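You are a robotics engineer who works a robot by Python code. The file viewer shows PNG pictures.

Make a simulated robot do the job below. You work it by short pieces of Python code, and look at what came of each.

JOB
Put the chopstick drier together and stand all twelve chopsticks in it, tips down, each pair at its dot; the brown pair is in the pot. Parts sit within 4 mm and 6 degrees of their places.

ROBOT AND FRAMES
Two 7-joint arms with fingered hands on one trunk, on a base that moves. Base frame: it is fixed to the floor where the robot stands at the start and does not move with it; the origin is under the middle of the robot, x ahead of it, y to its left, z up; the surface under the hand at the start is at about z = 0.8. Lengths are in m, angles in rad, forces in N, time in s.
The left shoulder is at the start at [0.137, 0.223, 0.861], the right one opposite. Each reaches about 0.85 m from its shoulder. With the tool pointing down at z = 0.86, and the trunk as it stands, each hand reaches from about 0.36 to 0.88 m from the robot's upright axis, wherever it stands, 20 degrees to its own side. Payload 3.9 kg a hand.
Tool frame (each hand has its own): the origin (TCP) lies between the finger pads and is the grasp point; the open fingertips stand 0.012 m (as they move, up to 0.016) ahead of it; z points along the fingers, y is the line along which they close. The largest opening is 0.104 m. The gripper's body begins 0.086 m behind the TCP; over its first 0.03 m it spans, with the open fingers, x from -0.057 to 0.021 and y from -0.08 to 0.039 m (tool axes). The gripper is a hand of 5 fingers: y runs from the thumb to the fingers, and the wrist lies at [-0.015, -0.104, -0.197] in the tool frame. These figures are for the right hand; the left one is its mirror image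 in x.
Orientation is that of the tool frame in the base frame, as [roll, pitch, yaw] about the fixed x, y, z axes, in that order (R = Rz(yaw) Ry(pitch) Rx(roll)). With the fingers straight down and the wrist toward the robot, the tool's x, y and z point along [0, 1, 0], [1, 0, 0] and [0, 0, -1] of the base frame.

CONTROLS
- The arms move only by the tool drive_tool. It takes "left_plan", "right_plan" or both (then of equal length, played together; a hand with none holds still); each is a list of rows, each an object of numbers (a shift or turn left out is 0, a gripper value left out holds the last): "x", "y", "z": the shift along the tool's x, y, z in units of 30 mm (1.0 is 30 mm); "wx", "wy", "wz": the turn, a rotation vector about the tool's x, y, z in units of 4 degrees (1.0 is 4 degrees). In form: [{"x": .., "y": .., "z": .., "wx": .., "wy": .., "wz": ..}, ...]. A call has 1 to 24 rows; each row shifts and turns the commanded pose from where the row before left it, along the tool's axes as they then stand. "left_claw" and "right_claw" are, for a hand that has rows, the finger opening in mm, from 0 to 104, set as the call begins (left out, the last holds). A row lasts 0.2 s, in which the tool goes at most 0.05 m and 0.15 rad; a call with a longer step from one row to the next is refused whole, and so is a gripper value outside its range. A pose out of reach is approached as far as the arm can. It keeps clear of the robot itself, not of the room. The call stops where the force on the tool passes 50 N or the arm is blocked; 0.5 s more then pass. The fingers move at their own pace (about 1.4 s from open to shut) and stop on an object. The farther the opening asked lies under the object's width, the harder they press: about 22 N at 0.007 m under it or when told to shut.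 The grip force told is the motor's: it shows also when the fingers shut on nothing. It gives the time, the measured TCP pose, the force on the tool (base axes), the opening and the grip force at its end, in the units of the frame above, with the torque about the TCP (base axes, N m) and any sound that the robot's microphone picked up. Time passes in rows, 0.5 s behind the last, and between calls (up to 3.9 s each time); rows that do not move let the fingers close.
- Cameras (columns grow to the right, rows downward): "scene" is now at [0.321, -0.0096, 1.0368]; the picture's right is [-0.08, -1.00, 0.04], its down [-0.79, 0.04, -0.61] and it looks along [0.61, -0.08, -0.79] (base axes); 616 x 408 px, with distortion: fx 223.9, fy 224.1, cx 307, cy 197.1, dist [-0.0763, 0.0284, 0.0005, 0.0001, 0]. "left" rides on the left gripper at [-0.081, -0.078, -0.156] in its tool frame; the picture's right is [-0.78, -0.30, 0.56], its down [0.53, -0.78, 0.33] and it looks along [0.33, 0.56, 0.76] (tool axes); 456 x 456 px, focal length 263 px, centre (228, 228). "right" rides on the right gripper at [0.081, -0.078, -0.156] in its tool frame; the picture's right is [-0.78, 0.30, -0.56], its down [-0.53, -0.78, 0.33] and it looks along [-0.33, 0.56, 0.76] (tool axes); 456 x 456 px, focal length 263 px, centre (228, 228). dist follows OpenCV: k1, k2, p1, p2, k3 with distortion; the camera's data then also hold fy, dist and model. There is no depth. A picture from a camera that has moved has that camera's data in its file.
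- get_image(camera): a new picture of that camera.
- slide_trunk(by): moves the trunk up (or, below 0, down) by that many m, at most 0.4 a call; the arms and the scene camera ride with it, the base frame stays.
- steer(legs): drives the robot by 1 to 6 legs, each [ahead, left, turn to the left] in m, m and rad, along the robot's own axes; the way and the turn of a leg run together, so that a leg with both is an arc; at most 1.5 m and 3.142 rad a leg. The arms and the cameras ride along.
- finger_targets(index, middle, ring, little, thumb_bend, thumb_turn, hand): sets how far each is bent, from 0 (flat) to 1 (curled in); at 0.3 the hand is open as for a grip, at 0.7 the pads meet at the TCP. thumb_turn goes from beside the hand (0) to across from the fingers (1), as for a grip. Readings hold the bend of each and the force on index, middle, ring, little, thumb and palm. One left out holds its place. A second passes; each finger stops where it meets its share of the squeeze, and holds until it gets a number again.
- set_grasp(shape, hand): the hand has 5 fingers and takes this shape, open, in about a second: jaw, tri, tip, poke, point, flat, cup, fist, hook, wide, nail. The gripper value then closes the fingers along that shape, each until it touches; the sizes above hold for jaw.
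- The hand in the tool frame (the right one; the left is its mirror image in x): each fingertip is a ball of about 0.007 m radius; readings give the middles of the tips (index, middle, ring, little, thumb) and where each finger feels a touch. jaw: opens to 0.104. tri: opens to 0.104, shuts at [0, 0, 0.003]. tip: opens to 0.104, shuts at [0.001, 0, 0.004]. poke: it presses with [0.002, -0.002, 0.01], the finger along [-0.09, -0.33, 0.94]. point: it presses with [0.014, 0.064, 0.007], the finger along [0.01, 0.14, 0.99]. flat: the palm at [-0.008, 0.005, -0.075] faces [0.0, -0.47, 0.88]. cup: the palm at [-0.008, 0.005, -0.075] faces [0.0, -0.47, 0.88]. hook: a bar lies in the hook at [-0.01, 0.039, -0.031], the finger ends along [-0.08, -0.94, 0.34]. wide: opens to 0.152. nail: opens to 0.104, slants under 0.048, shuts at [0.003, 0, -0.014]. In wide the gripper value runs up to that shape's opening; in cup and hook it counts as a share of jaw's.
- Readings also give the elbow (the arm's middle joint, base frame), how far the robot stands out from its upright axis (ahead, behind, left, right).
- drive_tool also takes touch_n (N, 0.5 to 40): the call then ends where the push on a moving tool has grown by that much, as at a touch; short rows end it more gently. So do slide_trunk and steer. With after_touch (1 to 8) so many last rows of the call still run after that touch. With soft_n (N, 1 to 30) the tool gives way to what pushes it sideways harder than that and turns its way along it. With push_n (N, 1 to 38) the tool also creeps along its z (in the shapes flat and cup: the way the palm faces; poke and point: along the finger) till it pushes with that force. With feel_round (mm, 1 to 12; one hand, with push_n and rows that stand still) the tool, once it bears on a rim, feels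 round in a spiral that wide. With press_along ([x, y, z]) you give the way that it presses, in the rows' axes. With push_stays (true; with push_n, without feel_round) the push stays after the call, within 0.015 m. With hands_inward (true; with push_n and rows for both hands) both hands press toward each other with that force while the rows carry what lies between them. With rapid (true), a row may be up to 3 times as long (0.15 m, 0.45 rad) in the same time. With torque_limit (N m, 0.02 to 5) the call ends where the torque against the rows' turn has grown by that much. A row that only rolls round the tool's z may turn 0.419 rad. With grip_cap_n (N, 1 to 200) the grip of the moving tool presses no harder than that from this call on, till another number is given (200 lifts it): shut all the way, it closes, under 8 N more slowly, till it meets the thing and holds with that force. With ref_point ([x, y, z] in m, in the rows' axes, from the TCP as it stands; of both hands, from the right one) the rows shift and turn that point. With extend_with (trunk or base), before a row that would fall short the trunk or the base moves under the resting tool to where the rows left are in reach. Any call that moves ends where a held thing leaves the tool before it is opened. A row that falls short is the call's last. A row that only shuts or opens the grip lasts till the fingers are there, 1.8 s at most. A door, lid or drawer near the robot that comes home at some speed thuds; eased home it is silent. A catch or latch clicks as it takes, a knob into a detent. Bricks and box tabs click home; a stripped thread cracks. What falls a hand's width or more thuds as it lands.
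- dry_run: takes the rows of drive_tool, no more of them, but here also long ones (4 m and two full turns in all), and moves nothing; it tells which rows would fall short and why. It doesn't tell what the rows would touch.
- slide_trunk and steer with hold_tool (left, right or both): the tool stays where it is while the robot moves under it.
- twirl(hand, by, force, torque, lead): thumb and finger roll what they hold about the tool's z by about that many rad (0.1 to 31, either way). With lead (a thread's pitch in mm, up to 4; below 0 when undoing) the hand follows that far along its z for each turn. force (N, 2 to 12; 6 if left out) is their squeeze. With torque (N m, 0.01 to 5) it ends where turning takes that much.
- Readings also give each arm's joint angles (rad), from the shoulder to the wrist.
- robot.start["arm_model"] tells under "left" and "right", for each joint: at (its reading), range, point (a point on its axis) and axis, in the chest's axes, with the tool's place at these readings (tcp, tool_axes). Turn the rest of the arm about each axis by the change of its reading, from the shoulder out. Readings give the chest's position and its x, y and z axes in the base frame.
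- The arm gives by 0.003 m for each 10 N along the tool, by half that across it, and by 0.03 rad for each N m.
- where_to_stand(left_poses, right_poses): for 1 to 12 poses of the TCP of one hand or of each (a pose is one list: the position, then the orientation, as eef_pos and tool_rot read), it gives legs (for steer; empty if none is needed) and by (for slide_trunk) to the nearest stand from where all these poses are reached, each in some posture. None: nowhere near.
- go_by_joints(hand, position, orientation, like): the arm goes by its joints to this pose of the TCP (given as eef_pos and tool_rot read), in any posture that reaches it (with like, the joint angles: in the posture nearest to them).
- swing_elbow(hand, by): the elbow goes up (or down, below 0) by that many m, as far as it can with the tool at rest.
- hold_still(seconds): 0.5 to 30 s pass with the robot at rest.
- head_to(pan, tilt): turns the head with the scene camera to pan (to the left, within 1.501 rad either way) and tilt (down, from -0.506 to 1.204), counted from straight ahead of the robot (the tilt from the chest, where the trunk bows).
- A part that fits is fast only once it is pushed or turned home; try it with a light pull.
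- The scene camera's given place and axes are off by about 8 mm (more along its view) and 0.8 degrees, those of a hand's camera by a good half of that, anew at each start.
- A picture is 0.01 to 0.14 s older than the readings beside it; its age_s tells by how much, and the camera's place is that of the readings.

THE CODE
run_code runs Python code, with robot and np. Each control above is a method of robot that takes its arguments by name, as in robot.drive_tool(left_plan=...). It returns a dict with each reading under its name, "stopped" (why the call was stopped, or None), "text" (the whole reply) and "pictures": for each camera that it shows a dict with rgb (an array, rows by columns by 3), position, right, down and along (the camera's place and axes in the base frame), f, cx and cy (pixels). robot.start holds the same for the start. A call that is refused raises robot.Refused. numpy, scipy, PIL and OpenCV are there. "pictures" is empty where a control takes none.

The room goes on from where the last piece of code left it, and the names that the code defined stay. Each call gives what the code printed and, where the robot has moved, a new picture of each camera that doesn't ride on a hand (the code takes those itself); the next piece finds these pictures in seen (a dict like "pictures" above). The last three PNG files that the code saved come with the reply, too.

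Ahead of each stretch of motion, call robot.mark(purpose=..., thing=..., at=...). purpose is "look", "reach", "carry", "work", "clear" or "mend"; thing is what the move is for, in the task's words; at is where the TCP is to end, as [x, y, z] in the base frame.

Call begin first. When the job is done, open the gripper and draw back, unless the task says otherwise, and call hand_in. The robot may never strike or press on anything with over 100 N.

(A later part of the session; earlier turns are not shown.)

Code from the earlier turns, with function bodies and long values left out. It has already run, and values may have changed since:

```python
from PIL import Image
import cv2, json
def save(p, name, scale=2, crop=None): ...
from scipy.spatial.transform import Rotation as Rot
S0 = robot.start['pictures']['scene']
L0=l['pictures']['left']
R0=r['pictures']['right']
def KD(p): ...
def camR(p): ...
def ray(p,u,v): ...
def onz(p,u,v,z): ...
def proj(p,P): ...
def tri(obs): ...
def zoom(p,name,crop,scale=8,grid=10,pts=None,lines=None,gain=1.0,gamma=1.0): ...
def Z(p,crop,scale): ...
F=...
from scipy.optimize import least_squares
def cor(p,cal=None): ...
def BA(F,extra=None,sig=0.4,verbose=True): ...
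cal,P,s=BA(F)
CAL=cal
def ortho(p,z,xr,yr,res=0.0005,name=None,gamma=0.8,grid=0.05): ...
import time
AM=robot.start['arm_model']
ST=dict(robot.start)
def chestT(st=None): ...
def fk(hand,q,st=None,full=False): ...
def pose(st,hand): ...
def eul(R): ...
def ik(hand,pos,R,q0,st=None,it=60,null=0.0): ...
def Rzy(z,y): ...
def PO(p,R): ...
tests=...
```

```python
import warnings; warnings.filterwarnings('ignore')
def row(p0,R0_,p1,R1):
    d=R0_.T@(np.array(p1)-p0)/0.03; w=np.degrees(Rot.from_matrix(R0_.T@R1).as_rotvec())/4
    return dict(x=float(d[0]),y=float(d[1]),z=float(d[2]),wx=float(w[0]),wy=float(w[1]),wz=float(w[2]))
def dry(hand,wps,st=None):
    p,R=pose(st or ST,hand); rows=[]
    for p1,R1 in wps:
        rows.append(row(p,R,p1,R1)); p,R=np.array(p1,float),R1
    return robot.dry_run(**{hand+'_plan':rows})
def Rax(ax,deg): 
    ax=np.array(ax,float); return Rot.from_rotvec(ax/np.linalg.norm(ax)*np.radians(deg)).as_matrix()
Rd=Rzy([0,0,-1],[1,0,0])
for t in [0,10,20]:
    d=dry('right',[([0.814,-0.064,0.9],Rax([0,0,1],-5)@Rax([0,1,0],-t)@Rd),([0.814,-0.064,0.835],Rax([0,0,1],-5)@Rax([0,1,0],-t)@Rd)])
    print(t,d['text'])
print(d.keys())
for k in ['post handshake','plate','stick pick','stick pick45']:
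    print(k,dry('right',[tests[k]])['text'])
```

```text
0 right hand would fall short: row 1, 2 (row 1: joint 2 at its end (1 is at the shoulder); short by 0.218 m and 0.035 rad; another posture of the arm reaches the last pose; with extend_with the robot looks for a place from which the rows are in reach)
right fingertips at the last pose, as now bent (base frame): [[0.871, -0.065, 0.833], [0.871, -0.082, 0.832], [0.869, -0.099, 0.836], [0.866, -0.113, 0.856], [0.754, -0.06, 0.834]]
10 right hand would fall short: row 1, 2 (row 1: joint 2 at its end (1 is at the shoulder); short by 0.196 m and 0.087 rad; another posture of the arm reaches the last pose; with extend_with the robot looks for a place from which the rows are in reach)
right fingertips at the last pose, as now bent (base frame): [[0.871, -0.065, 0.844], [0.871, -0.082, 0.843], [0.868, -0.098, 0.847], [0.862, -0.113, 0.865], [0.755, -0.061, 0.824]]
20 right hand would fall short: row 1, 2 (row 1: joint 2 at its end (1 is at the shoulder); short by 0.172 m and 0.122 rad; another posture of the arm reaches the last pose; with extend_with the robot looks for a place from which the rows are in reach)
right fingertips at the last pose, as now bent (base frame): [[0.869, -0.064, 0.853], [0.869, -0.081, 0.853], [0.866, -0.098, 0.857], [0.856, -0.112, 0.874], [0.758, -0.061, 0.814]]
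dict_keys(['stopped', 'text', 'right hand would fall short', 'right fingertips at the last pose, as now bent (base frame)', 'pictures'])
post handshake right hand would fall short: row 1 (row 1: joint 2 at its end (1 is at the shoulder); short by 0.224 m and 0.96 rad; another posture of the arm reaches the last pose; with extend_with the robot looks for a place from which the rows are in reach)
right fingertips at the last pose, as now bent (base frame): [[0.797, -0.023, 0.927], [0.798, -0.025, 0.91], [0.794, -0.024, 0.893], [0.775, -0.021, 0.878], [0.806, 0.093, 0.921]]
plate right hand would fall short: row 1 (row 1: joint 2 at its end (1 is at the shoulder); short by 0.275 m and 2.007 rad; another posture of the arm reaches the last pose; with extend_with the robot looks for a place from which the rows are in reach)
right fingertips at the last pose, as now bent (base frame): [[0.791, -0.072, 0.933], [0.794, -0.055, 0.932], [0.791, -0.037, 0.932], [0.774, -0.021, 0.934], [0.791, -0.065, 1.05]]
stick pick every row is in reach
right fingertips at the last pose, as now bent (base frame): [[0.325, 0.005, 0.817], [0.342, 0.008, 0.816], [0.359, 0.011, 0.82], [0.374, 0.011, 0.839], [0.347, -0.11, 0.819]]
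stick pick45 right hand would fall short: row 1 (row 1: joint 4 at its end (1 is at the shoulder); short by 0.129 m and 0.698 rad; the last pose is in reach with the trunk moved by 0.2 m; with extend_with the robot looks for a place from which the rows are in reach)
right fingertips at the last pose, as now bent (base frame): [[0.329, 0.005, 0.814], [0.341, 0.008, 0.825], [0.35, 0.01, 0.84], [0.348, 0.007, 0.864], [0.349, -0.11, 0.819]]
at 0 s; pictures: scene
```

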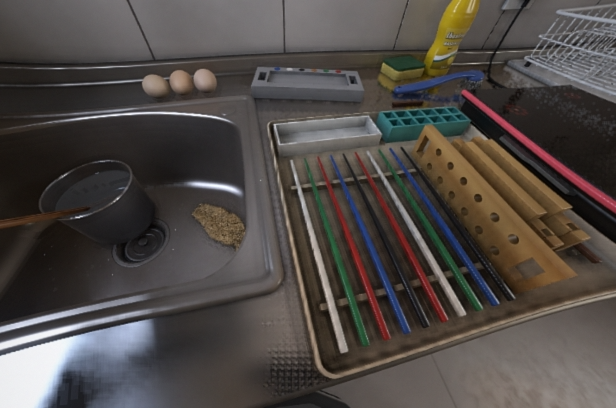

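```python
import re
WT={'right':np.array([-0.015,-0.104,-0.197]),'left':np.array([0.015,-0.104,-0.197])}
def probe(wx,wz):
    R=Rzy([0.6,0,-0.8],[0.8,0,0.6])
    p=np.array([wx,-0.224,wz])-R@WT['right']
    t=dry('right',[(p,R)])['text'].split('\n')[0]
    if 'every row' in t: return 'ok'
    if 'another posture' in t: return 'post'
    m=re.search(r'trunk moved by ([-\d.]+)',t)
    if m: return m.group(1)
    return '-' 
t0=time.time()
for wz in [0.9,1.0,1.1,1.2,1.3]:
    print(wz,[(wx,probe(wx,wz)) for wx in [0.56,0.6,0.63,0.66,0.69,0.72,0.74,0.76,0.78]])
print(time.time()-t0)
```

```text
0.9 [(0.56, 'ok'), (0.6, 'ok'), (0.63, 'ok'), (0.66, 'ok'), (0.69, 'post'), (0.72, 'post'), (0.74, 'post'), (0.76, 'post'), (0.78, '-')]
1.0 [(0.56, 'ok'), (0.6, 'ok'), (0.63, 'ok'), (0.66, 'ok'), (0.69, 'post'), (0.72, 'post'), (0.74, 'post'), (0.76, '-'), (0.78, '-')]
1.1 [(0.56, 'ok'), (0.6, 'ok'), (0.63, 'post'), (0.66, 'post'), (0.69, 'post'), (0.72, 'post'), (0.74, '-'), (0.76, '-'), (0.78, '-')]
1.2 [(0.56, 'ok'), (0.6, 'post'), (0.63, 'post'), (0.66, 'post'), (0.69, '-'), (0.72, '0.15'), (0.74, '-'), (0.76, '-'), (0.78, '-')]
1.3 [(0.56, 'post'), (0.6, '0.05'), (0.63, '0.1'), (0.66, '0.15'), (0.69, '0.15'), (0.72, '-'), (0.74, '0.15'), (0.76, '0.15'), (0.78, '0.15')]
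10.690581321716309
at 0 s; pictures: scene
```

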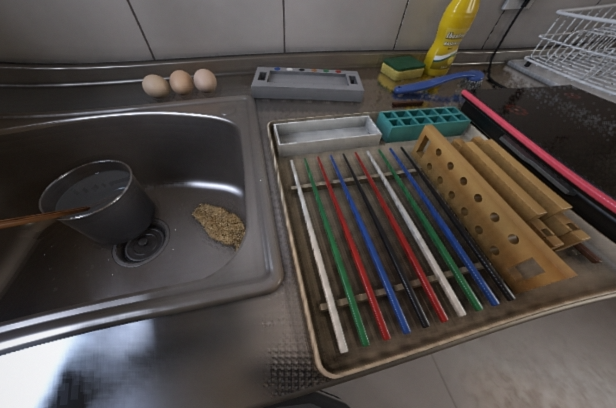

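```python
def probeT(wx,wz):
    R=Rzy([0.6,0,-0.8],[0.8,0,0.6])
    p=np.array([wx,-0.224,wz])-R@WT['right']
    return dry('right',[(p,R)])['text'].split('\n')[0]
for wx,wz in [(0.69,1.2),(0.72,1.2),(0.66,1.3),(0.69,1.3),(0.72,1.3),(0.78,1.3),(0.78,1.0),(0.74,1.1),(0.6,1.4),(0.6,1.5),(0.55,1.6),(0.65,1.4)]:
    print(wx,wz,probeT(wx,wz)[60:])
```

```text
0.69 1.2 d (1 is at the shoulder); short by 0.164 m and 0.227 rad; no clear posture reaches the last pose from here; it does with the base 0.1 m ahead and 0.0 to the left; it does with the tool turned by [0.0, -0.524, 0.0] rad about the base axes; with extend_with the robot looks for a place from which the rows are in reach)
0.72 1.2 d (1 is at the shoulder); short by 0.195 m and 0.244 rad; no clear posture reaches the last pose from here; it does with the base 0.1 m ahead and 0.0 to the left and the trunk moved by 0.15; with extend_with the robot looks for a place from which the rows are in reach)
0.66 1.3 d (1 is at the shoulder); short by 0.209 m and 0.297 rad; no clear posture reaches the last pose from here; it does with the base 0.1 m ahead and 0.0 to the left and the trunk moved by 0.15; with extend_with the robot looks for a place from which the rows are in reach)
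0.69 1.3 d (1 is at the shoulder); short by 0.242 m and 0.314 rad; no clear posture reaches the last pose from here; it does with the base 0.1 m ahead and 0.0 to the left and the trunk moved by 0.15; with extend_with the robot looks for a place from which the rows are in reach)
0.72 1.3 d (1 is at the shoulder); short by 0.272 m and 0.332 rad; no clear posture reaches the last pose from here; it does with the base 0.2 m ahead and 0.0 to the left; with extend_with the robot looks for a place from which the rows are in reach)
0.78 1.3 d (1 is at the shoulder); short by 0.332 m and 0.384 rad; no clear posture reaches the last pose from here; it does with the base 0.2 m ahead and 0.0 to the left and the trunk moved by 0.15; with extend_with the robot looks for a place from which the rows are in reach)
0.78 1.0 d (1 is at the shoulder); short by 0.158 m and 0.175 rad; no clear posture reaches the last pose from here; it does with the base 0.1 m ahead and 0.0 to the left; with extend_with the robot looks for a place from which the rows are in reach)
0.74 1.1 d (1 is at the shoulder); short by 0.157 m and 0.192 rad; no clear posture reaches the last pose from here; it does with the base 0.1 m ahead and 0.0 to the left; with extend_with the robot looks for a place from which the rows are in reach)
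0.6 1.4 d (1 is at the shoulder); short by 0.243 m and 0.349 rad; the last pose is in reach with the trunk moved by 0.2 m; with extend_with the robot looks for a place from which the rows are in reach)
0.6 1.5 d (1 is at the shoulder); short by 0.331 m and 0.419 rad; no clear posture reaches the last pose from here; it does with the base 0.1 m ahead and 0.0 to the left and the trunk moved by 0.3; with extend_with the robot looks for a place from which the rows are in reach)
0.55 1.6 d (1 is at the shoulder); short by 0.387 m and 0.454 rad; no clear posture reaches the last pose from here; it does with the base 0.1 m ahead and 0.0 to the left and the trunk moved by 0.3; with extend_with the robot looks for a place from which the rows are in reach)
0.65 1.4 d (1 is at the shoulder); short by 0.285 m and 0.384 rad; no clear posture reaches the last pose from here; it does with the base 0.1 m ahead and 0.0 to the left and the trunk moved by 0.3; with extend_with the robot looks for a place from which the rows are in reach)
at 0 s; pictures: scene
```

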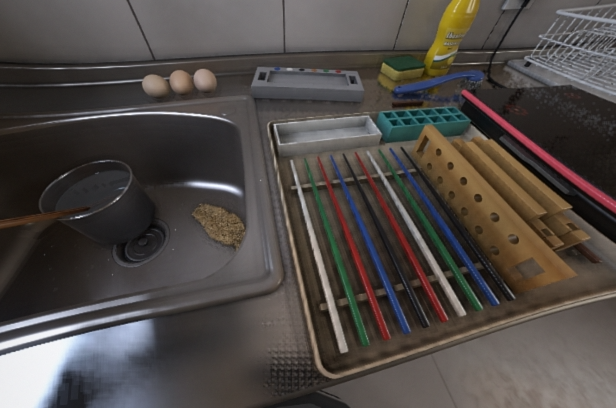

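```python
zoom(S0,'a.png',(240,340,440,408),7,gamma=0.6)
for z in [0.1,0.2,0.3,0.5]:
    print(z,onz(cor(S0),318,391,z),onz(cor(S0),350,405,z))
zoom(R0,'b.png',(0,340,456,456),3,gamma=0.6,grid=20)
```

```text
0.1 [ 0.238 -0.088  0.1  ] [ 0.1935 -0.1869  0.1   ]
0.2 [ 0.2459 -0.0796  0.2   ] [ 0.2061 -0.168   0.2   ]
0.3 [ 0.2538 -0.0711  0.3   ] [ 0.2187 -0.149   0.3   ]
0.5 [ 0.2696 -0.0542  0.5   ] [ 0.244  -0.1112  0.5   ]
at 0 s; pictures: a.png, b.png
```

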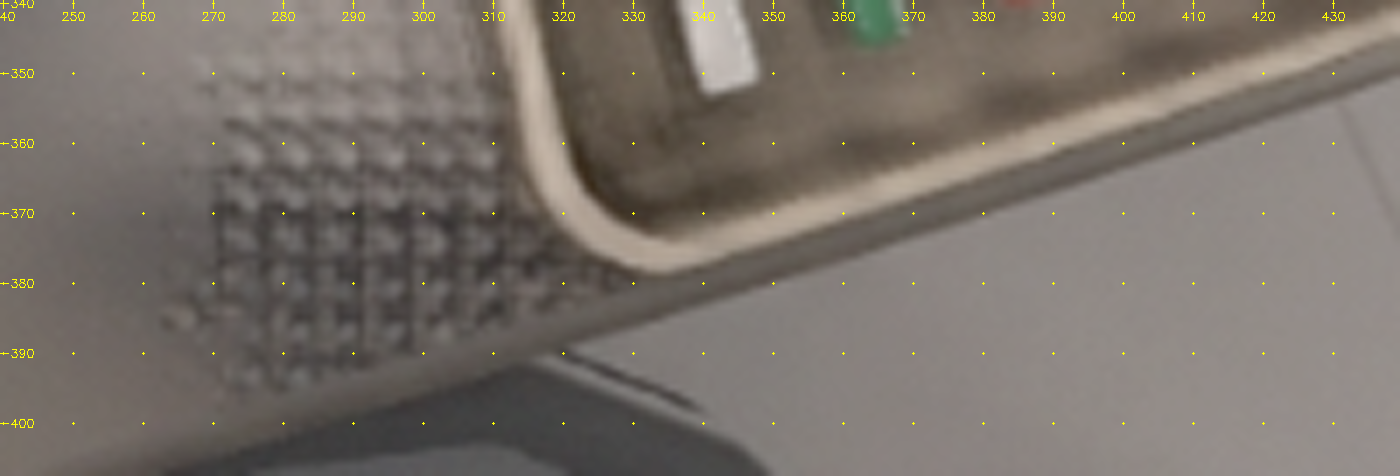

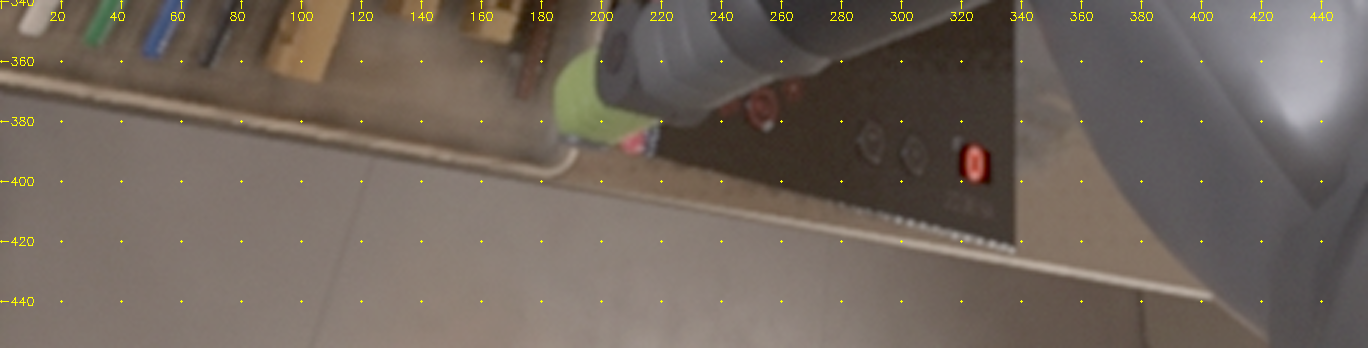

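```python
def rodB(a,th):
    K=np.array([[0,-a[2],a[1]],[a[2],0,-a[0]],[-a[1],a[0],0]])
    return np.eye(3)+np.sin(th)[:,None,None]*K+(1-np.cos(th))[:,None,None]*(K@K)
def orth(A):
    U,_,Vt=np.linalg.svd(np.array(A,float)); return U@Vt
def fkB(hand,Q,ch=None):
    m=AM[hand]; n=len(Q); R=np.tile(np.eye(3),(n,1,1)); t=np.zeros((n,3)); pts=[];axs=[]
    for i in range(7):
        a=np.array(m['axis'][i]); a=a/np.linalg.norm(a); p=np.array(m['point'][i])
        pts.append(R@p+t); axs.append(R@a)
        Ri=rodB(a,Q[:,i]-m['at'][i])
        t=t+np.einsum('nij,nj->ni',R,p-Ri@p); R=R@Ri
    Rc,tc=ch or chestT()
    A=orth(np.array(m['tool_axes']).T)
    pos=(R@np.array(m['tcp'])+t)@Rc.T+tc; Rt=Rc@R@A
    return pos,Rt,np.stack(pts,1)@Rc.T+tc,np.stack(axs,1)@Rc.T
def ikB(hand,pos,R,Q,ch=None,it=50,margin=0.05):
    rg=np.array(AM[hand]['range'])+np.array([margin,-margin]); Q=np.array(Q,float)
    for k in range(it):
        p,Rt,pts,axs=fkB(hand,Q,ch)
        e=np.concatenate([pos-p,0.3*Rot.from_matrix(R@Rt.transpose(0,2,1)).as_rotvec()],1)
        J=np.concatenate([np.cross(axs,p[:,None]-pts),0.3*axs],2).transpose(0,2,1)
        w=np.ones_like(Q)
        for _ in range(2):
            Jw=J*w[:,None,:]
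            dq=w*np.einsum('nij,ni->nj',Jw,np.linalg.solve(Jw@Jw.transpose(0,2,1)+2e-4*np.eye(6),e[...,None])[...,0])
            w=w*~(((Q<=rg[:,0]+1e-6)&(dq<0))|((Q>=rg[:,1]-1e-6)&(dq>0)))
        dq*=np.minimum(1,0.4/np.maximum(1e-9,np.abs(dq).max(1)))[:,None]
        Q=np.clip(Q+dq,rg[:,0],rg[:,1])
    p,Rt,pts,axs=fkB(hand,Q,ch)
    e=np.concatenate([pos-p,0.3*Rot.from_matrix(R@Rt.transpose(0,2,1)).as_rotvec()],1)
    return Q,np.linalg.norm(e,axis=1),pts
rng=np.random.default_rng(0)
def sols(hand,pos,R,ch=None,n=300,show=True,label=''):
    rg=np.array(AM[hand]['range']); Q=rng.uniform(rg[:,0],rg[:,1],(n,7))
    Q,e,pts=ikB(hand,np.array(pos,float),R,Q,ch)
    ok=e<1e-3; Q=Q[ok]; pts=pts[ok]
    if show:
        W=np.array(pos)+R@WT[hand]; Rc,tc=ch or chestT(); sh=Rc@np.array(AM[hand]['point'][1])+tc
        print(label,hand,'n',len(Q),'wrist',W.round(3),'dist %.3f'%np.linalg.norm(W-sh))
        keys={}
        for q,pt in zip(Q,pts):
            keys.setdefault((q[1]>1.57,q[5]>0,q[6]>0 if abs(q[6])>1.5 else None),[]).append((q,pt[3]))
        for k,v in keys.items():
            v.sort(key=lambda a:a[1][2]); 
            print('   ',len(v),'lo',v[0][0].round(2),v[0][1].round(2),' hi',v[-1][0].round(2),v[-1][1].round(2))
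    return Q,pts
X,Y,Zv=np.eye(3)
C=np.array([0.8138,-0.0644,0.827]); vB=np.array([0.9964,-0.085,0]); uB=np.array([-0.085,-0.9964,0])
aT=Rax(Zv,8)@X; bT=Rax(Zv,8)@Y
def d2r(a): return np.radians(a)
for al in [30]:
    s_,c_=np.sin(d2r(al)),np.cos(d2r(al))
    for sg in [1,-1]:
        sols('right',[0.46,-0.32,0.85],Rzy(aT*s_-Zv*c_,sg*bT),label='post pick %d %d'%(al,sg))
        sols('right',C+0.1*uB-0.017*vB+0.09*Zv,Rzy(vB*c_-Zv*s_,sg*uB),label='post R %d %d'%(al,sg))
        sols('right',C-0.1*uB-0.017*vB+0.09*Zv,Rzy(vB*c_-Zv*s_,sg*uB),label='post L %d %d'%(al,sg))
```

```text
post pick 30 1 right n 138 wrist [ 0.39  -0.435  1.028] dist 0.369
    28 lo [-1.1   1.58  2.16  2.02 -0.87  1.39  1.87] [ 0.16 -0.55  0.87]  hi [ 0.9   1.9  -0.09  2.02 -0.59  1.15  1.59] [ 0.11 -0.54  0.96]
    23 lo [-1.1   1.58  2.16  2.02  2.27 -1.39 -1.28] [ 0.16 -0.55  0.87]  hi [ 0.93  1.7   0.03  2.02  2.37 -1.28 -1.38] [ 0.14 -0.55  0.91]
    25 lo [ 0.87  2.02 -0.14  2.02 -0.46  1.09  1.46] [ 0.1  -0.52  1.  ]  hi [ 0.67  2.52 -0.36  2.02  0.18  1.    0.83] [ 0.1  -0.42  1.12]
    25 lo [ 1.29  0.96  0.21  2.02 -1.21  1.96  2.19] [ 0.28 -0.5   0.75]  hi [ 2.91  1.56 -1.86  2.02 -0.86  1.38  1.86] [ 0.16 -0.55  0.88]
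    33 lo [ 1.29  0.96  0.21  2.02  1.93 -1.96 -0.95] [ 0.28 -0.5   0.75]  hi [ 2.92  1.56 -1.87  2.02  2.28 -1.38 -1.28] [ 0.16 -0.55  0.88]
    4 lo [ 0.92  1.85 -0.07  2.02  2.51 -1.18 -1.51] [ 0.12 -0.54  0.95]  hi [ 0.83  2.13 -0.19  2.02  2.81 -1.04 -1.81] [ 0.09 -0.5   1.03]
post R 30 1 right n 108 wrist [ 0.62  -0.044  1.003] dist 0.535
    54 lo [ 1.69 -0.34 -0.12  1.25 -1.   -1.67  1.83] [ 0.43 -0.11  0.77]  hi [ 2.58  0.2  -2.    1.25  1.02 -1.65  2.95] [ 0.42 -0.27  1.02]
    54 lo [ 1.69 -0.34 -0.12  1.25  2.14  1.66 -1.31] [ 0.43 -0.11  0.77]  hi [ 2.83 -0.01 -2.51  1.25 -1.66  1.32 -0.08] [ 0.38 -0.21  1.08]
post L 30 1 right n 0 wrist [0.637 0.155 1.003] dist 0.644
post pick 30 -1 right n 85 wrist [ 0.335 -0.233  1.013] dist 0.250
    36 lo [-0.06  2.01  1.14  2.46 -1.65  1.96 -0.45] [ 0.22 -0.51  0.99]  hi [ 0.6   2.52  0.3   2.46 -1.47  1.27 -0.46] [ 0.12 -0.41  1.13]
    49 lo [-0.06  2.01  1.14  2.46  1.49 -1.96  2.69] [ 0.22 -0.51  0.99]  hi [ 0.6   2.52  0.3   2.46  1.67 -1.27  2.68] [ 0.12 -0.41  1.13]
post R 30 -1 right n 176 wrist [ 0.617 -0.252  1.028] dist 0.509
    10 lo [ 1.72 -0.08  0.19  1.39 -2.68  1.65  1.47] [ 0.45 -0.2   0.78]  hi [ 2.9   0.49 -2.52  1.39 -0.09  0.28  1.18] [ 0.34 -0.37  1.07]
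    49 lo [ 1.71  0.14 -0.08  1.39  0.72 -1.52 -1.48] [ 0.45 -0.27  0.78]  hi [ 2.68  0.66 -2.08  1.39  2.12 -0.42 -1.29] [ 0.36 -0.41  1.02]
    38 lo [ 1.71  0.04  0.04  1.39 -2.54  1.58  1.57] [ 0.45 -0.24  0.77]  hi [ 2.77  0.61 -2.24  1.39 -0.78  0.35  1.7 ] [ 0.35 -0.4   1.04]
    22 lo [-0.97  2.45  1.9   1.39  1.49 -0.84 -1.12] [ 0.4  -0.42  0.9 ]  hi [-0.4   2.52  0.94  1.39  2.29 -0.37 -1.39] [ 0.35 -0.4   1.03]
    38 lo [-1.06  2.48  2.07  1.39 -1.74  0.93  2.  ] [ 0.41 -0.41  0.88]  hi [-0.4   2.52  0.95  1.39 -0.86  0.37  1.75] [ 0.35 -0.4   1.03]
    19 lo [ 1.71  0.06  0.02  1.39  0.62 -1.57 -1.55] [ 0.45 -0.24  0.77]  hi [ 2.86  0.53 -2.44  1.39  2.81 -0.29 -1.77] [ 0.34 -0.38  1.06]
post L 30 -1 right n 94 wrist [ 0.634 -0.053  1.028] dist 0.552
    27 lo [ 1.79 -0.29 -0.14  1.14 -2.81  1.33  1.75] [ 0.45 -0.13  0.8 ]  hi [ 2.82 -0.01 -2.52  1.14 -0.19  0.18  1.64] [ 0.38 -0.21  1.08]
    67 lo [ 1.79 -0.32 -0.08  1.14  0.28 -1.34 -1.43] [ 0.44 -0.12  0.8 ]  hi [ 2.81  0.01 -2.48  1.14  2.8  -0.19 -1.38] [ 0.38 -0.22  1.08]
at 0 s; pictures: none, as the robot has not moved
```

```python
zoom(S0,'a.png',(305,255,425,365),12,gamma=0.6)
zoom(S0,'b.png',(410,235,530,335),12,gamma=0.6)
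zoom(R0,'c.png',(0,280,110,375),12,gamma=0.6)
```

```text
at 0 s; pictures: a.png, b.png, c.png
```

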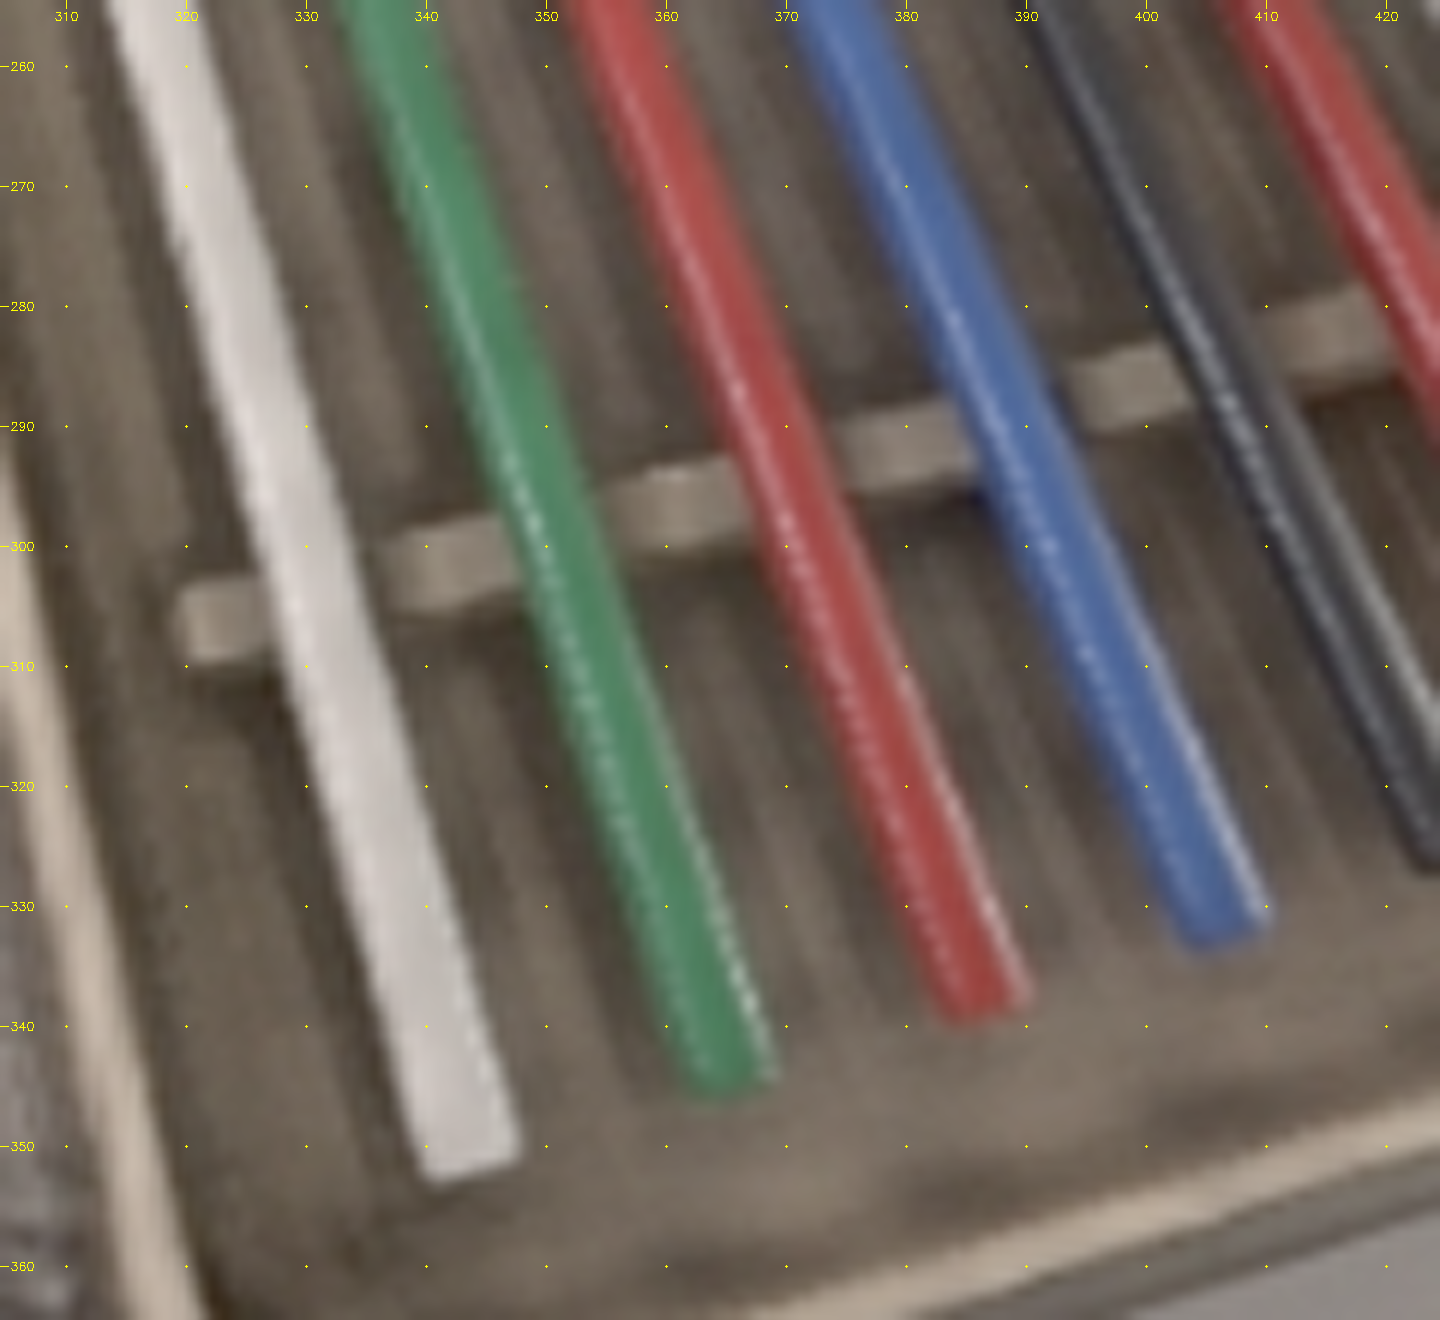

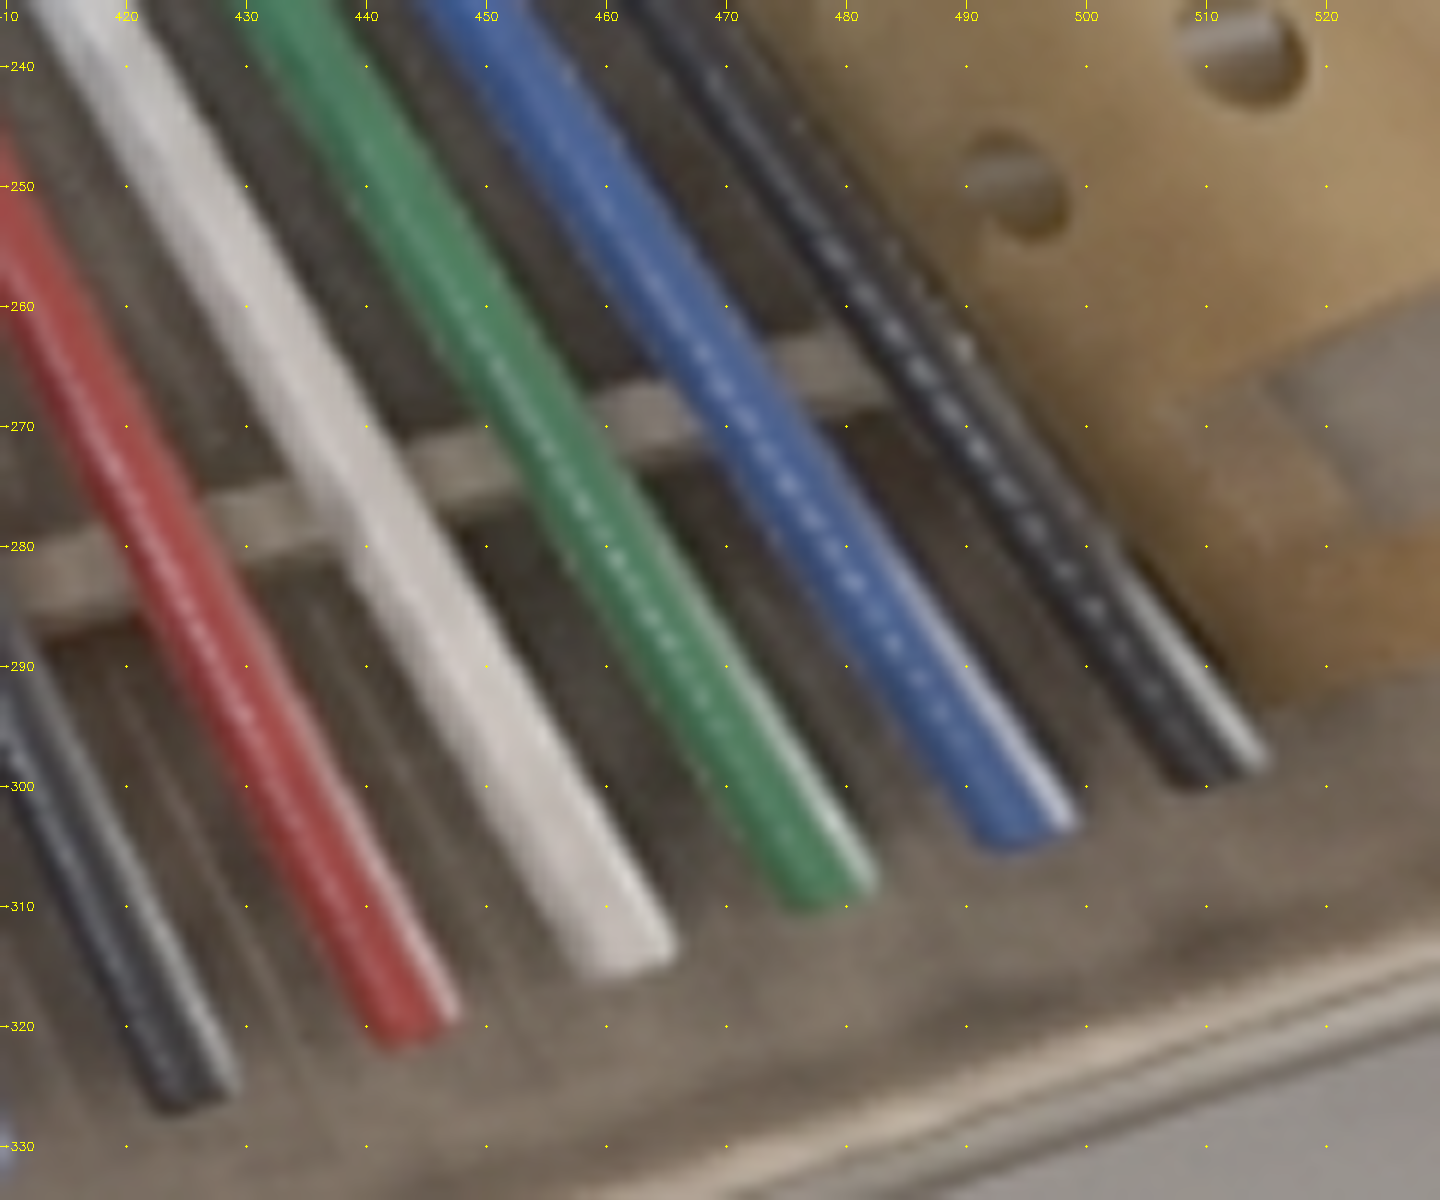

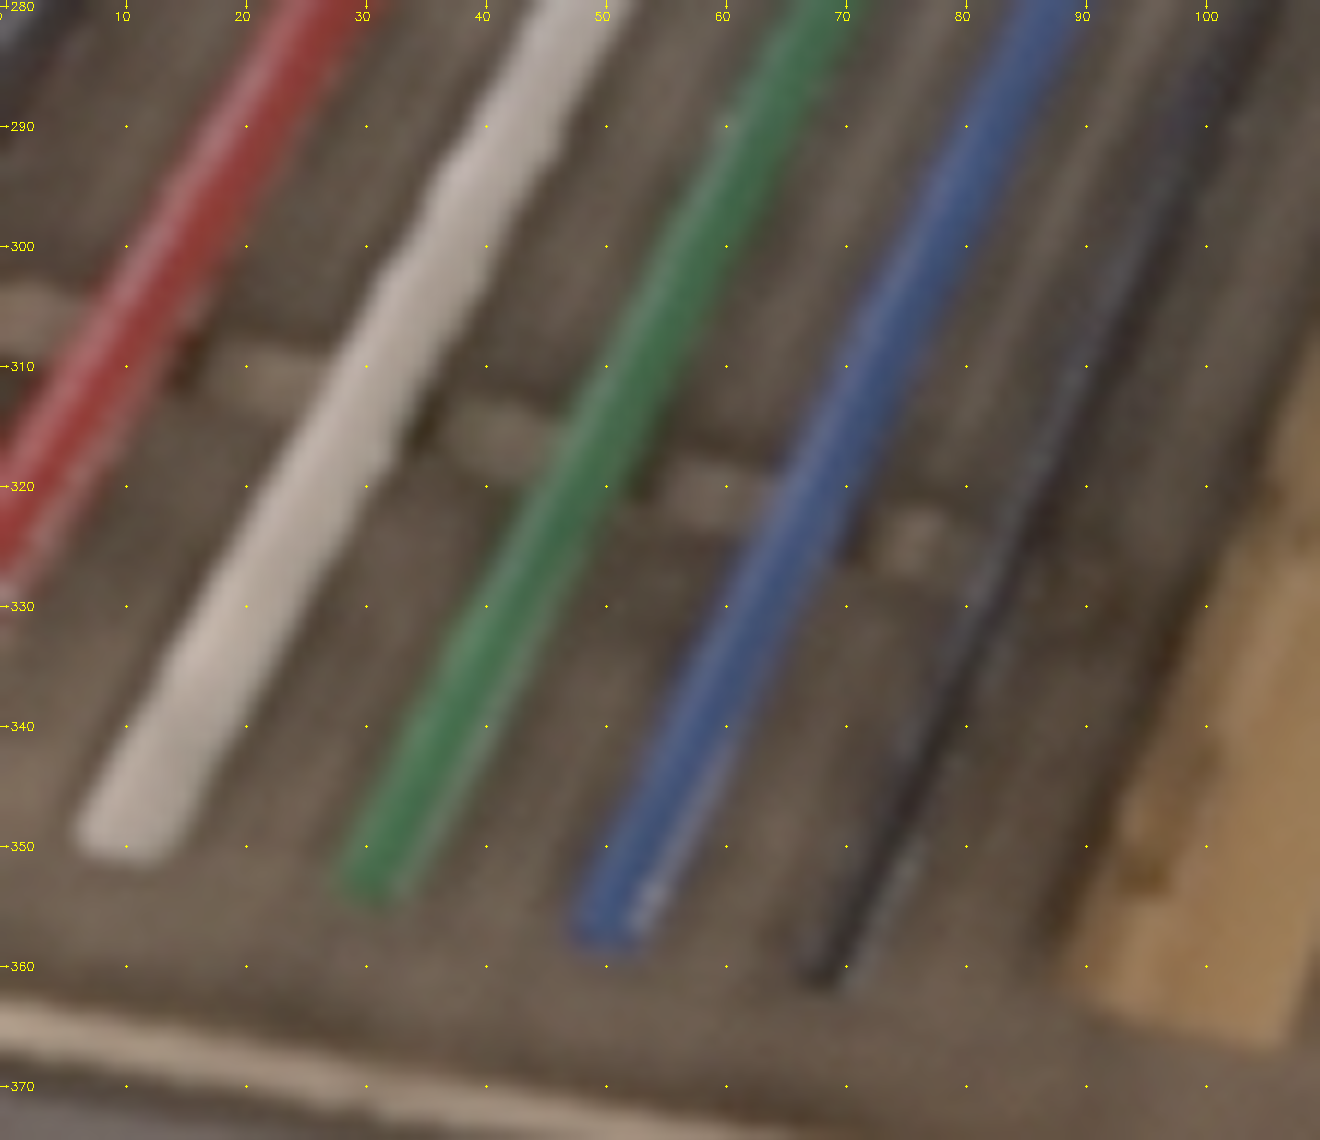

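```python
def probe2(wx,wz):
    dvec=np.array([wx-0.08,0,wz-1.0]); dvec/=np.linalg.norm(dvec)
    z=Rax(Y,50)@dvec; R=Rzy(z,Rax(Y,-90)@z)
    p=np.array([wx,-0.224,wz])-R@WT['right']
    t=dry('right',[(p,R)])['text'].split('\n')[0]
    if 'every row' in t or 'another posture' in t: return '0'
    m=re.search(r'in reach with the trunk moved by ([-\d.]+)',t)
    return m.group(1) if m else '-'
for wx in [0.2,0.4,0.5,0.56,0.6,0.63,0.66,0.69]:
    out=[];last=None
    zs=0.8625+np.sqrt(0.62**2-(wx-0.136)**2)
    for wz in np.arange(zs,zs+0.42,0.02):
        a=probe2(wx,wz)
        if a!=last: out.append((round(wz,3),a)); last=a
    print(wx,[(float(a),b) for a,b in out])
```

```text
0.2 [(1.479, '0.05'), (1.519, '0.1'), (1.579, '0.15'), (1.639, '0.2'), (1.679, '0.25'), (1.739, '0.3'), (1.779, '0.35'), (1.879, '-')]
0.4 [(1.423, '0'), (1.443, '0.1'), (1.503, '0.15'), (1.543, '0.2'), (1.583, '0.25'), (1.623, '0.3'), (1.663, '0.35'), (1.703, '0.3'), (1.723, '0.35'), (1.763, '-')]
0.5 [(1.364, '0'), (1.384, '0.1'), (1.424, '0.15'), (1.444, '0.2'), (1.484, '0.25'), (1.524, '0.3'), (1.544, '0.35'), (1.604, '0.3'), (1.624, '0.35'), (1.684, '-')]
0.56 [(1.315, '0'), (1.335, '0.15'), (1.375, '0.2'), (1.395, '0.1'), (1.415, '0.15'), (1.455, '0.2'), (1.475, '0.25'), (1.515, '0.3'), (1.555, '0.35'), (1.595, '-')]
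0.6 [(1.274, '0'), (1.314, '0.05'), (1.334, '0.1'), (1.374, '0.15'), (1.394, '0.2'), (1.414, '0.25'), (1.434, '0.3'), (1.474, '0.35'), (1.514, '-')]
0.63 [(1.237, '0'), (1.277, '0.05'), (1.297, '0.1'), (1.317, '0.15'), (1.337, '0.25'), (1.357, '0.3'), (1.377, '0.35'), (1.417, '-')]
0.66 [(1.194, '0'), (1.234, '0.05'), (1.254, '-')]
0.69 [(1.141, '0'), (1.181, '-')]
at 0 s; pictures: scene
```

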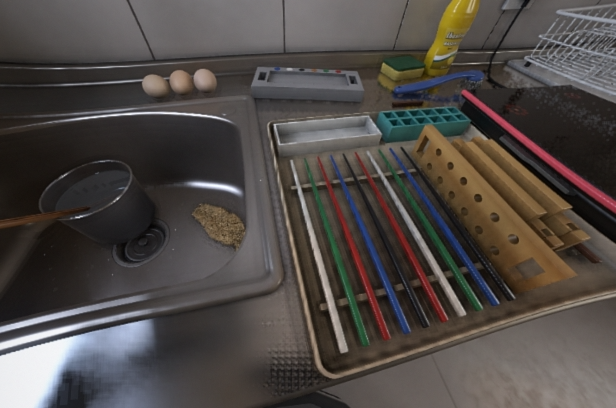

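```python
PICS=[S0,L0,R0]; LOG=[]
def upd(d,show=True):
    global ST
    for k,v in d.items():
        if k not in('pictures','text'): ST[k]=v
    LOG.append({k:v for k,v in d.items() if k!='pictures'})
    if show: print(d['text'])
    return d
def pic(cam):
    p=robot.get_image(camera=cam)['pictures'][cam]; p['cam']=cam
    p['st']={k:v for k,v in ST.items() if k not in('pictures','arm_model','text')}
    PICS.append(p); return p
for p in PICS: p['st']={k:v for k,v in robot.start.items() if k not in('pictures','arm_model','text')}
robot.mark(purpose='reach',thing='drip tray of the chopstick drier',at=[0.4266,-0.267,1.207])
upd(robot.slide_trunk(by=0.15))
S1=pic('scene');L1=pic('left');R1=pic('right')
print({k:v for k,v in S1.items() if k not in('rgb','st')})
save(S1,'a.png',2);save(L1,'b.png',2);save(R1,'c.png',2)
```

```text
time: 2.4
left_eef_pos: [0.5028, 0.1562, 1.2534]
left_tool_rot: [-3.141, 0.0, 1.573]
left_force: [0.5, 0.4, -0.4]
left_wrist_torque: [-0.04, -0.01, 0.03]
left_opening: 0.1036
left_grasp_force: 0.0
left_shape: jaw
left_bend: [0.3, 0.3, 0.3, 0.3, 0.3, 0.97]
left_finger forces: [0.1, 0.0, 0.0, 0.0, 0.0, 0.0]
left_fingertips: [[-0.0067, 0.0577, 0.0021], [0.0112, 0.0585, 0.004], [0.0273, 0.0588, -0.0005], [0.0426, 0.0569, -0.0194], [0.0002, -0.059, 0.0016]]
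left_joint angles: [2.33, 0.454, -1.072, 1.285, 1.374, -2.011, 0.775]
left_elbow: [0.3023, 0.352, 1.2242]
right_eef_pos: [0.4281, -0.2685, 1.2048]
right_tool_rot: [-3.139, -0.004, 1.571]
right_force: [0.3, 0.4, 0.2]
right_wrist_torque: [0.01, 0.03, 0.01]
right_opening: 0.1036
right_grasp_force: 0.0
right_shape: jaw
right_bend: [0.3, 0.3, 0.3, 0.3, 0.3, 0.97]
right_finger forces: [0.1, 0.0, 0.0, 0.1, 0.0, 0.0]
right_fingertips: [[0.0055, 0.0573, 0.0038], [-0.0113, 0.0586, 0.0036], [-0.0282, 0.0588, 0.0], [-0.0432, 0.0567, -0.0196], [0.0007, -0.0597, 0.0022]]
right_joint angles: [0.14, 2.4, 0.67, 1.703, 2.171, -1.33, 0.593]
right_elbow: [0.08, -0.4345, 1.2996]
trunk travel left (down, up): [-0.175, 0.216]
robot x, y, heading: [-0.0013, -0.001, -0.002]
stands out: [0.58, 0.424, 0.43, 0.517]
chest position: [0.0208, -0.0011, 1.0561]
chest axes: [[0.9855, 0.0001, -0.1697], [0.0, 1.0, 0.0006], [0.1697, -0.0006, 0.9855]]
head pan, tilt: [-0.089, 0.44]
{'position': array([ 0.1807, -0.0098,  1.2715]), 'right': array([-0.0873, -0.9961,  0.0144]), 'down': array([-0.572 ,  0.0383, -0.8193]), 'along': array([ 0.8156, -0.0798, -0.5731]), 'f': 223.9, 'cx': 307.0, 'cy': 197.1, 'fy': 224.1, 'dist': array([-0.0763,  0.0284,  0.0005,  0.0001,  0.    ]), 'model': 'radial', 'age_s': 0.057, 'cam': 'scene'}
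at 2 s; pictures: scene, a.png, b.png, c.png
```

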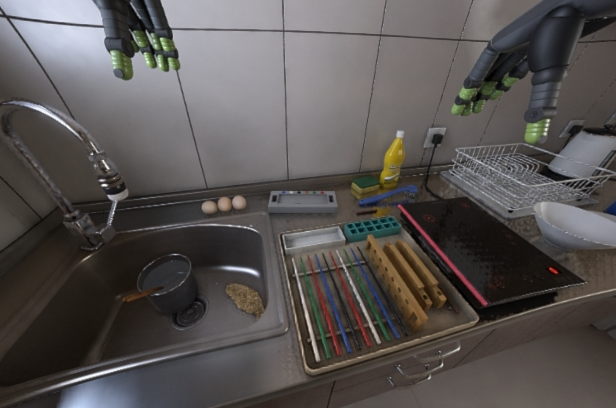

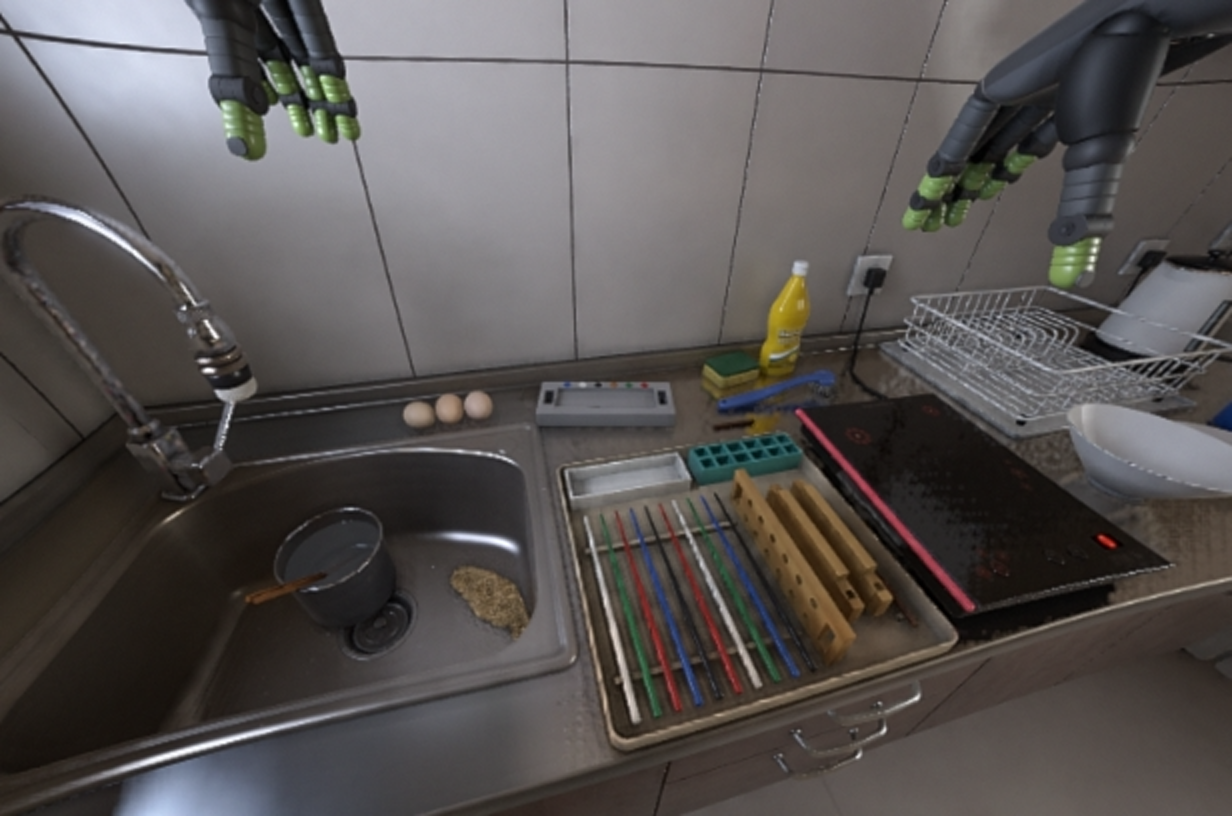

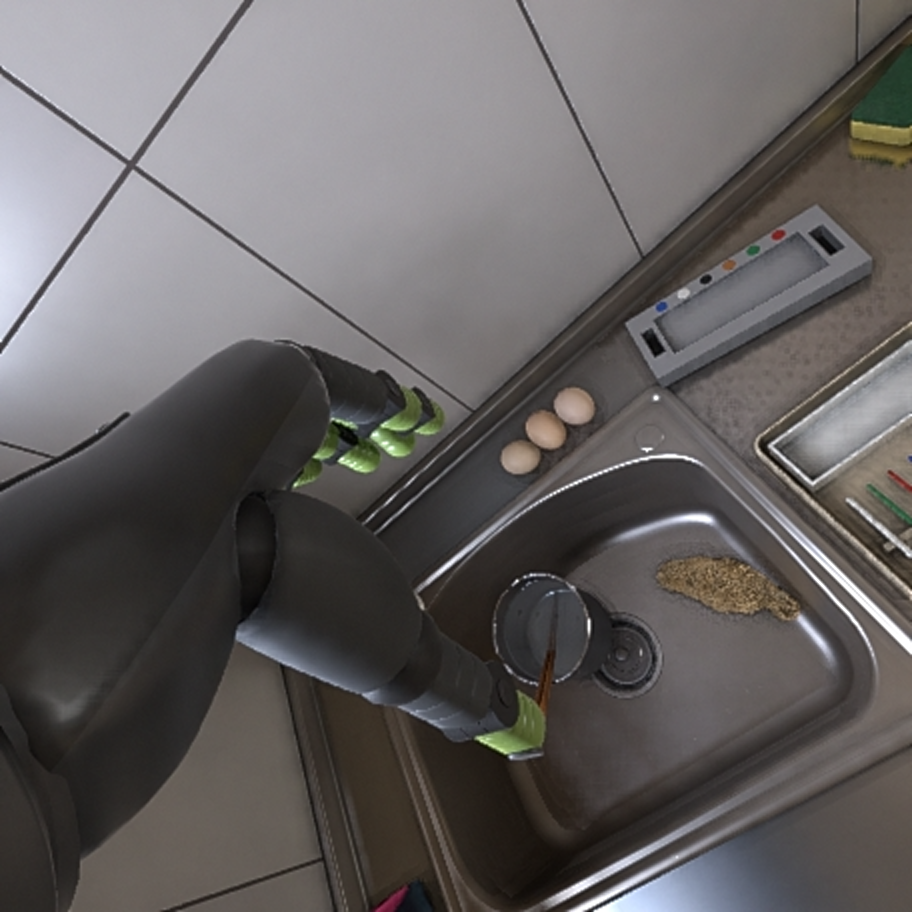

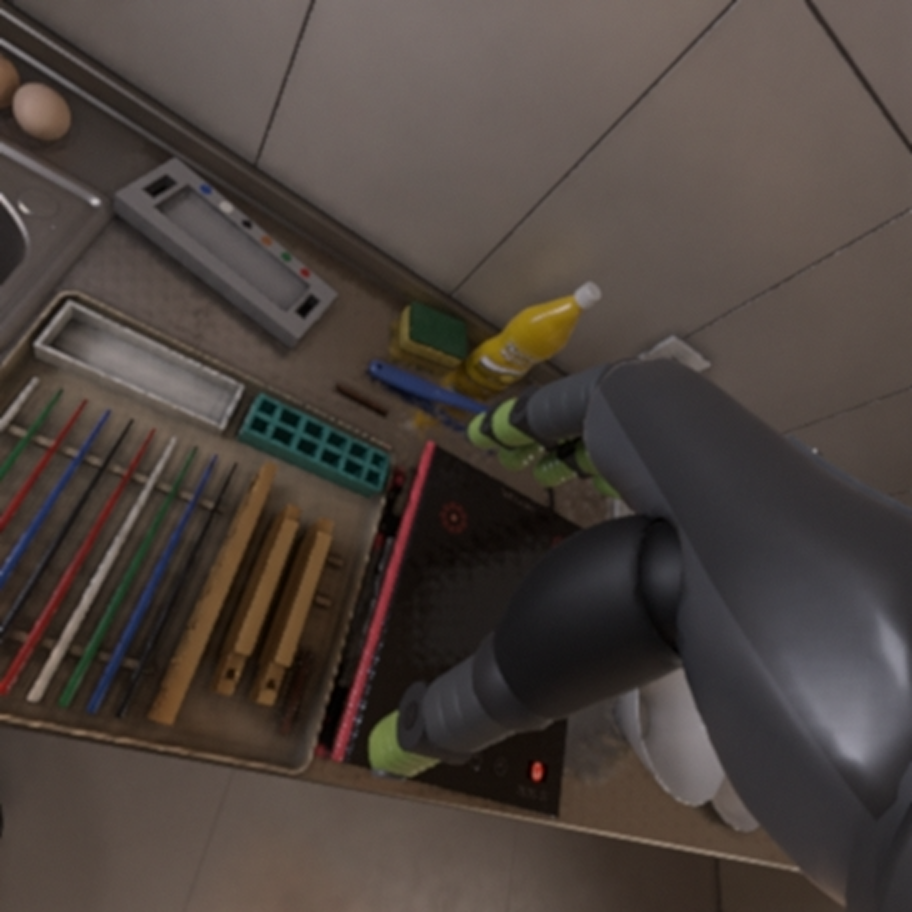

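```python
zoom(S1,'a.png',(0,85,240,345),5,gamma=0.7)
zoom(S1,'b.png',(250,120,616,408),4,gamma=0.7,grid=20)
zoom(L1,'c.png',(220,270,340,390),10,gamma=0.7)
```

```text
at 2 s; pictures: a.png, b.png, c.png
```

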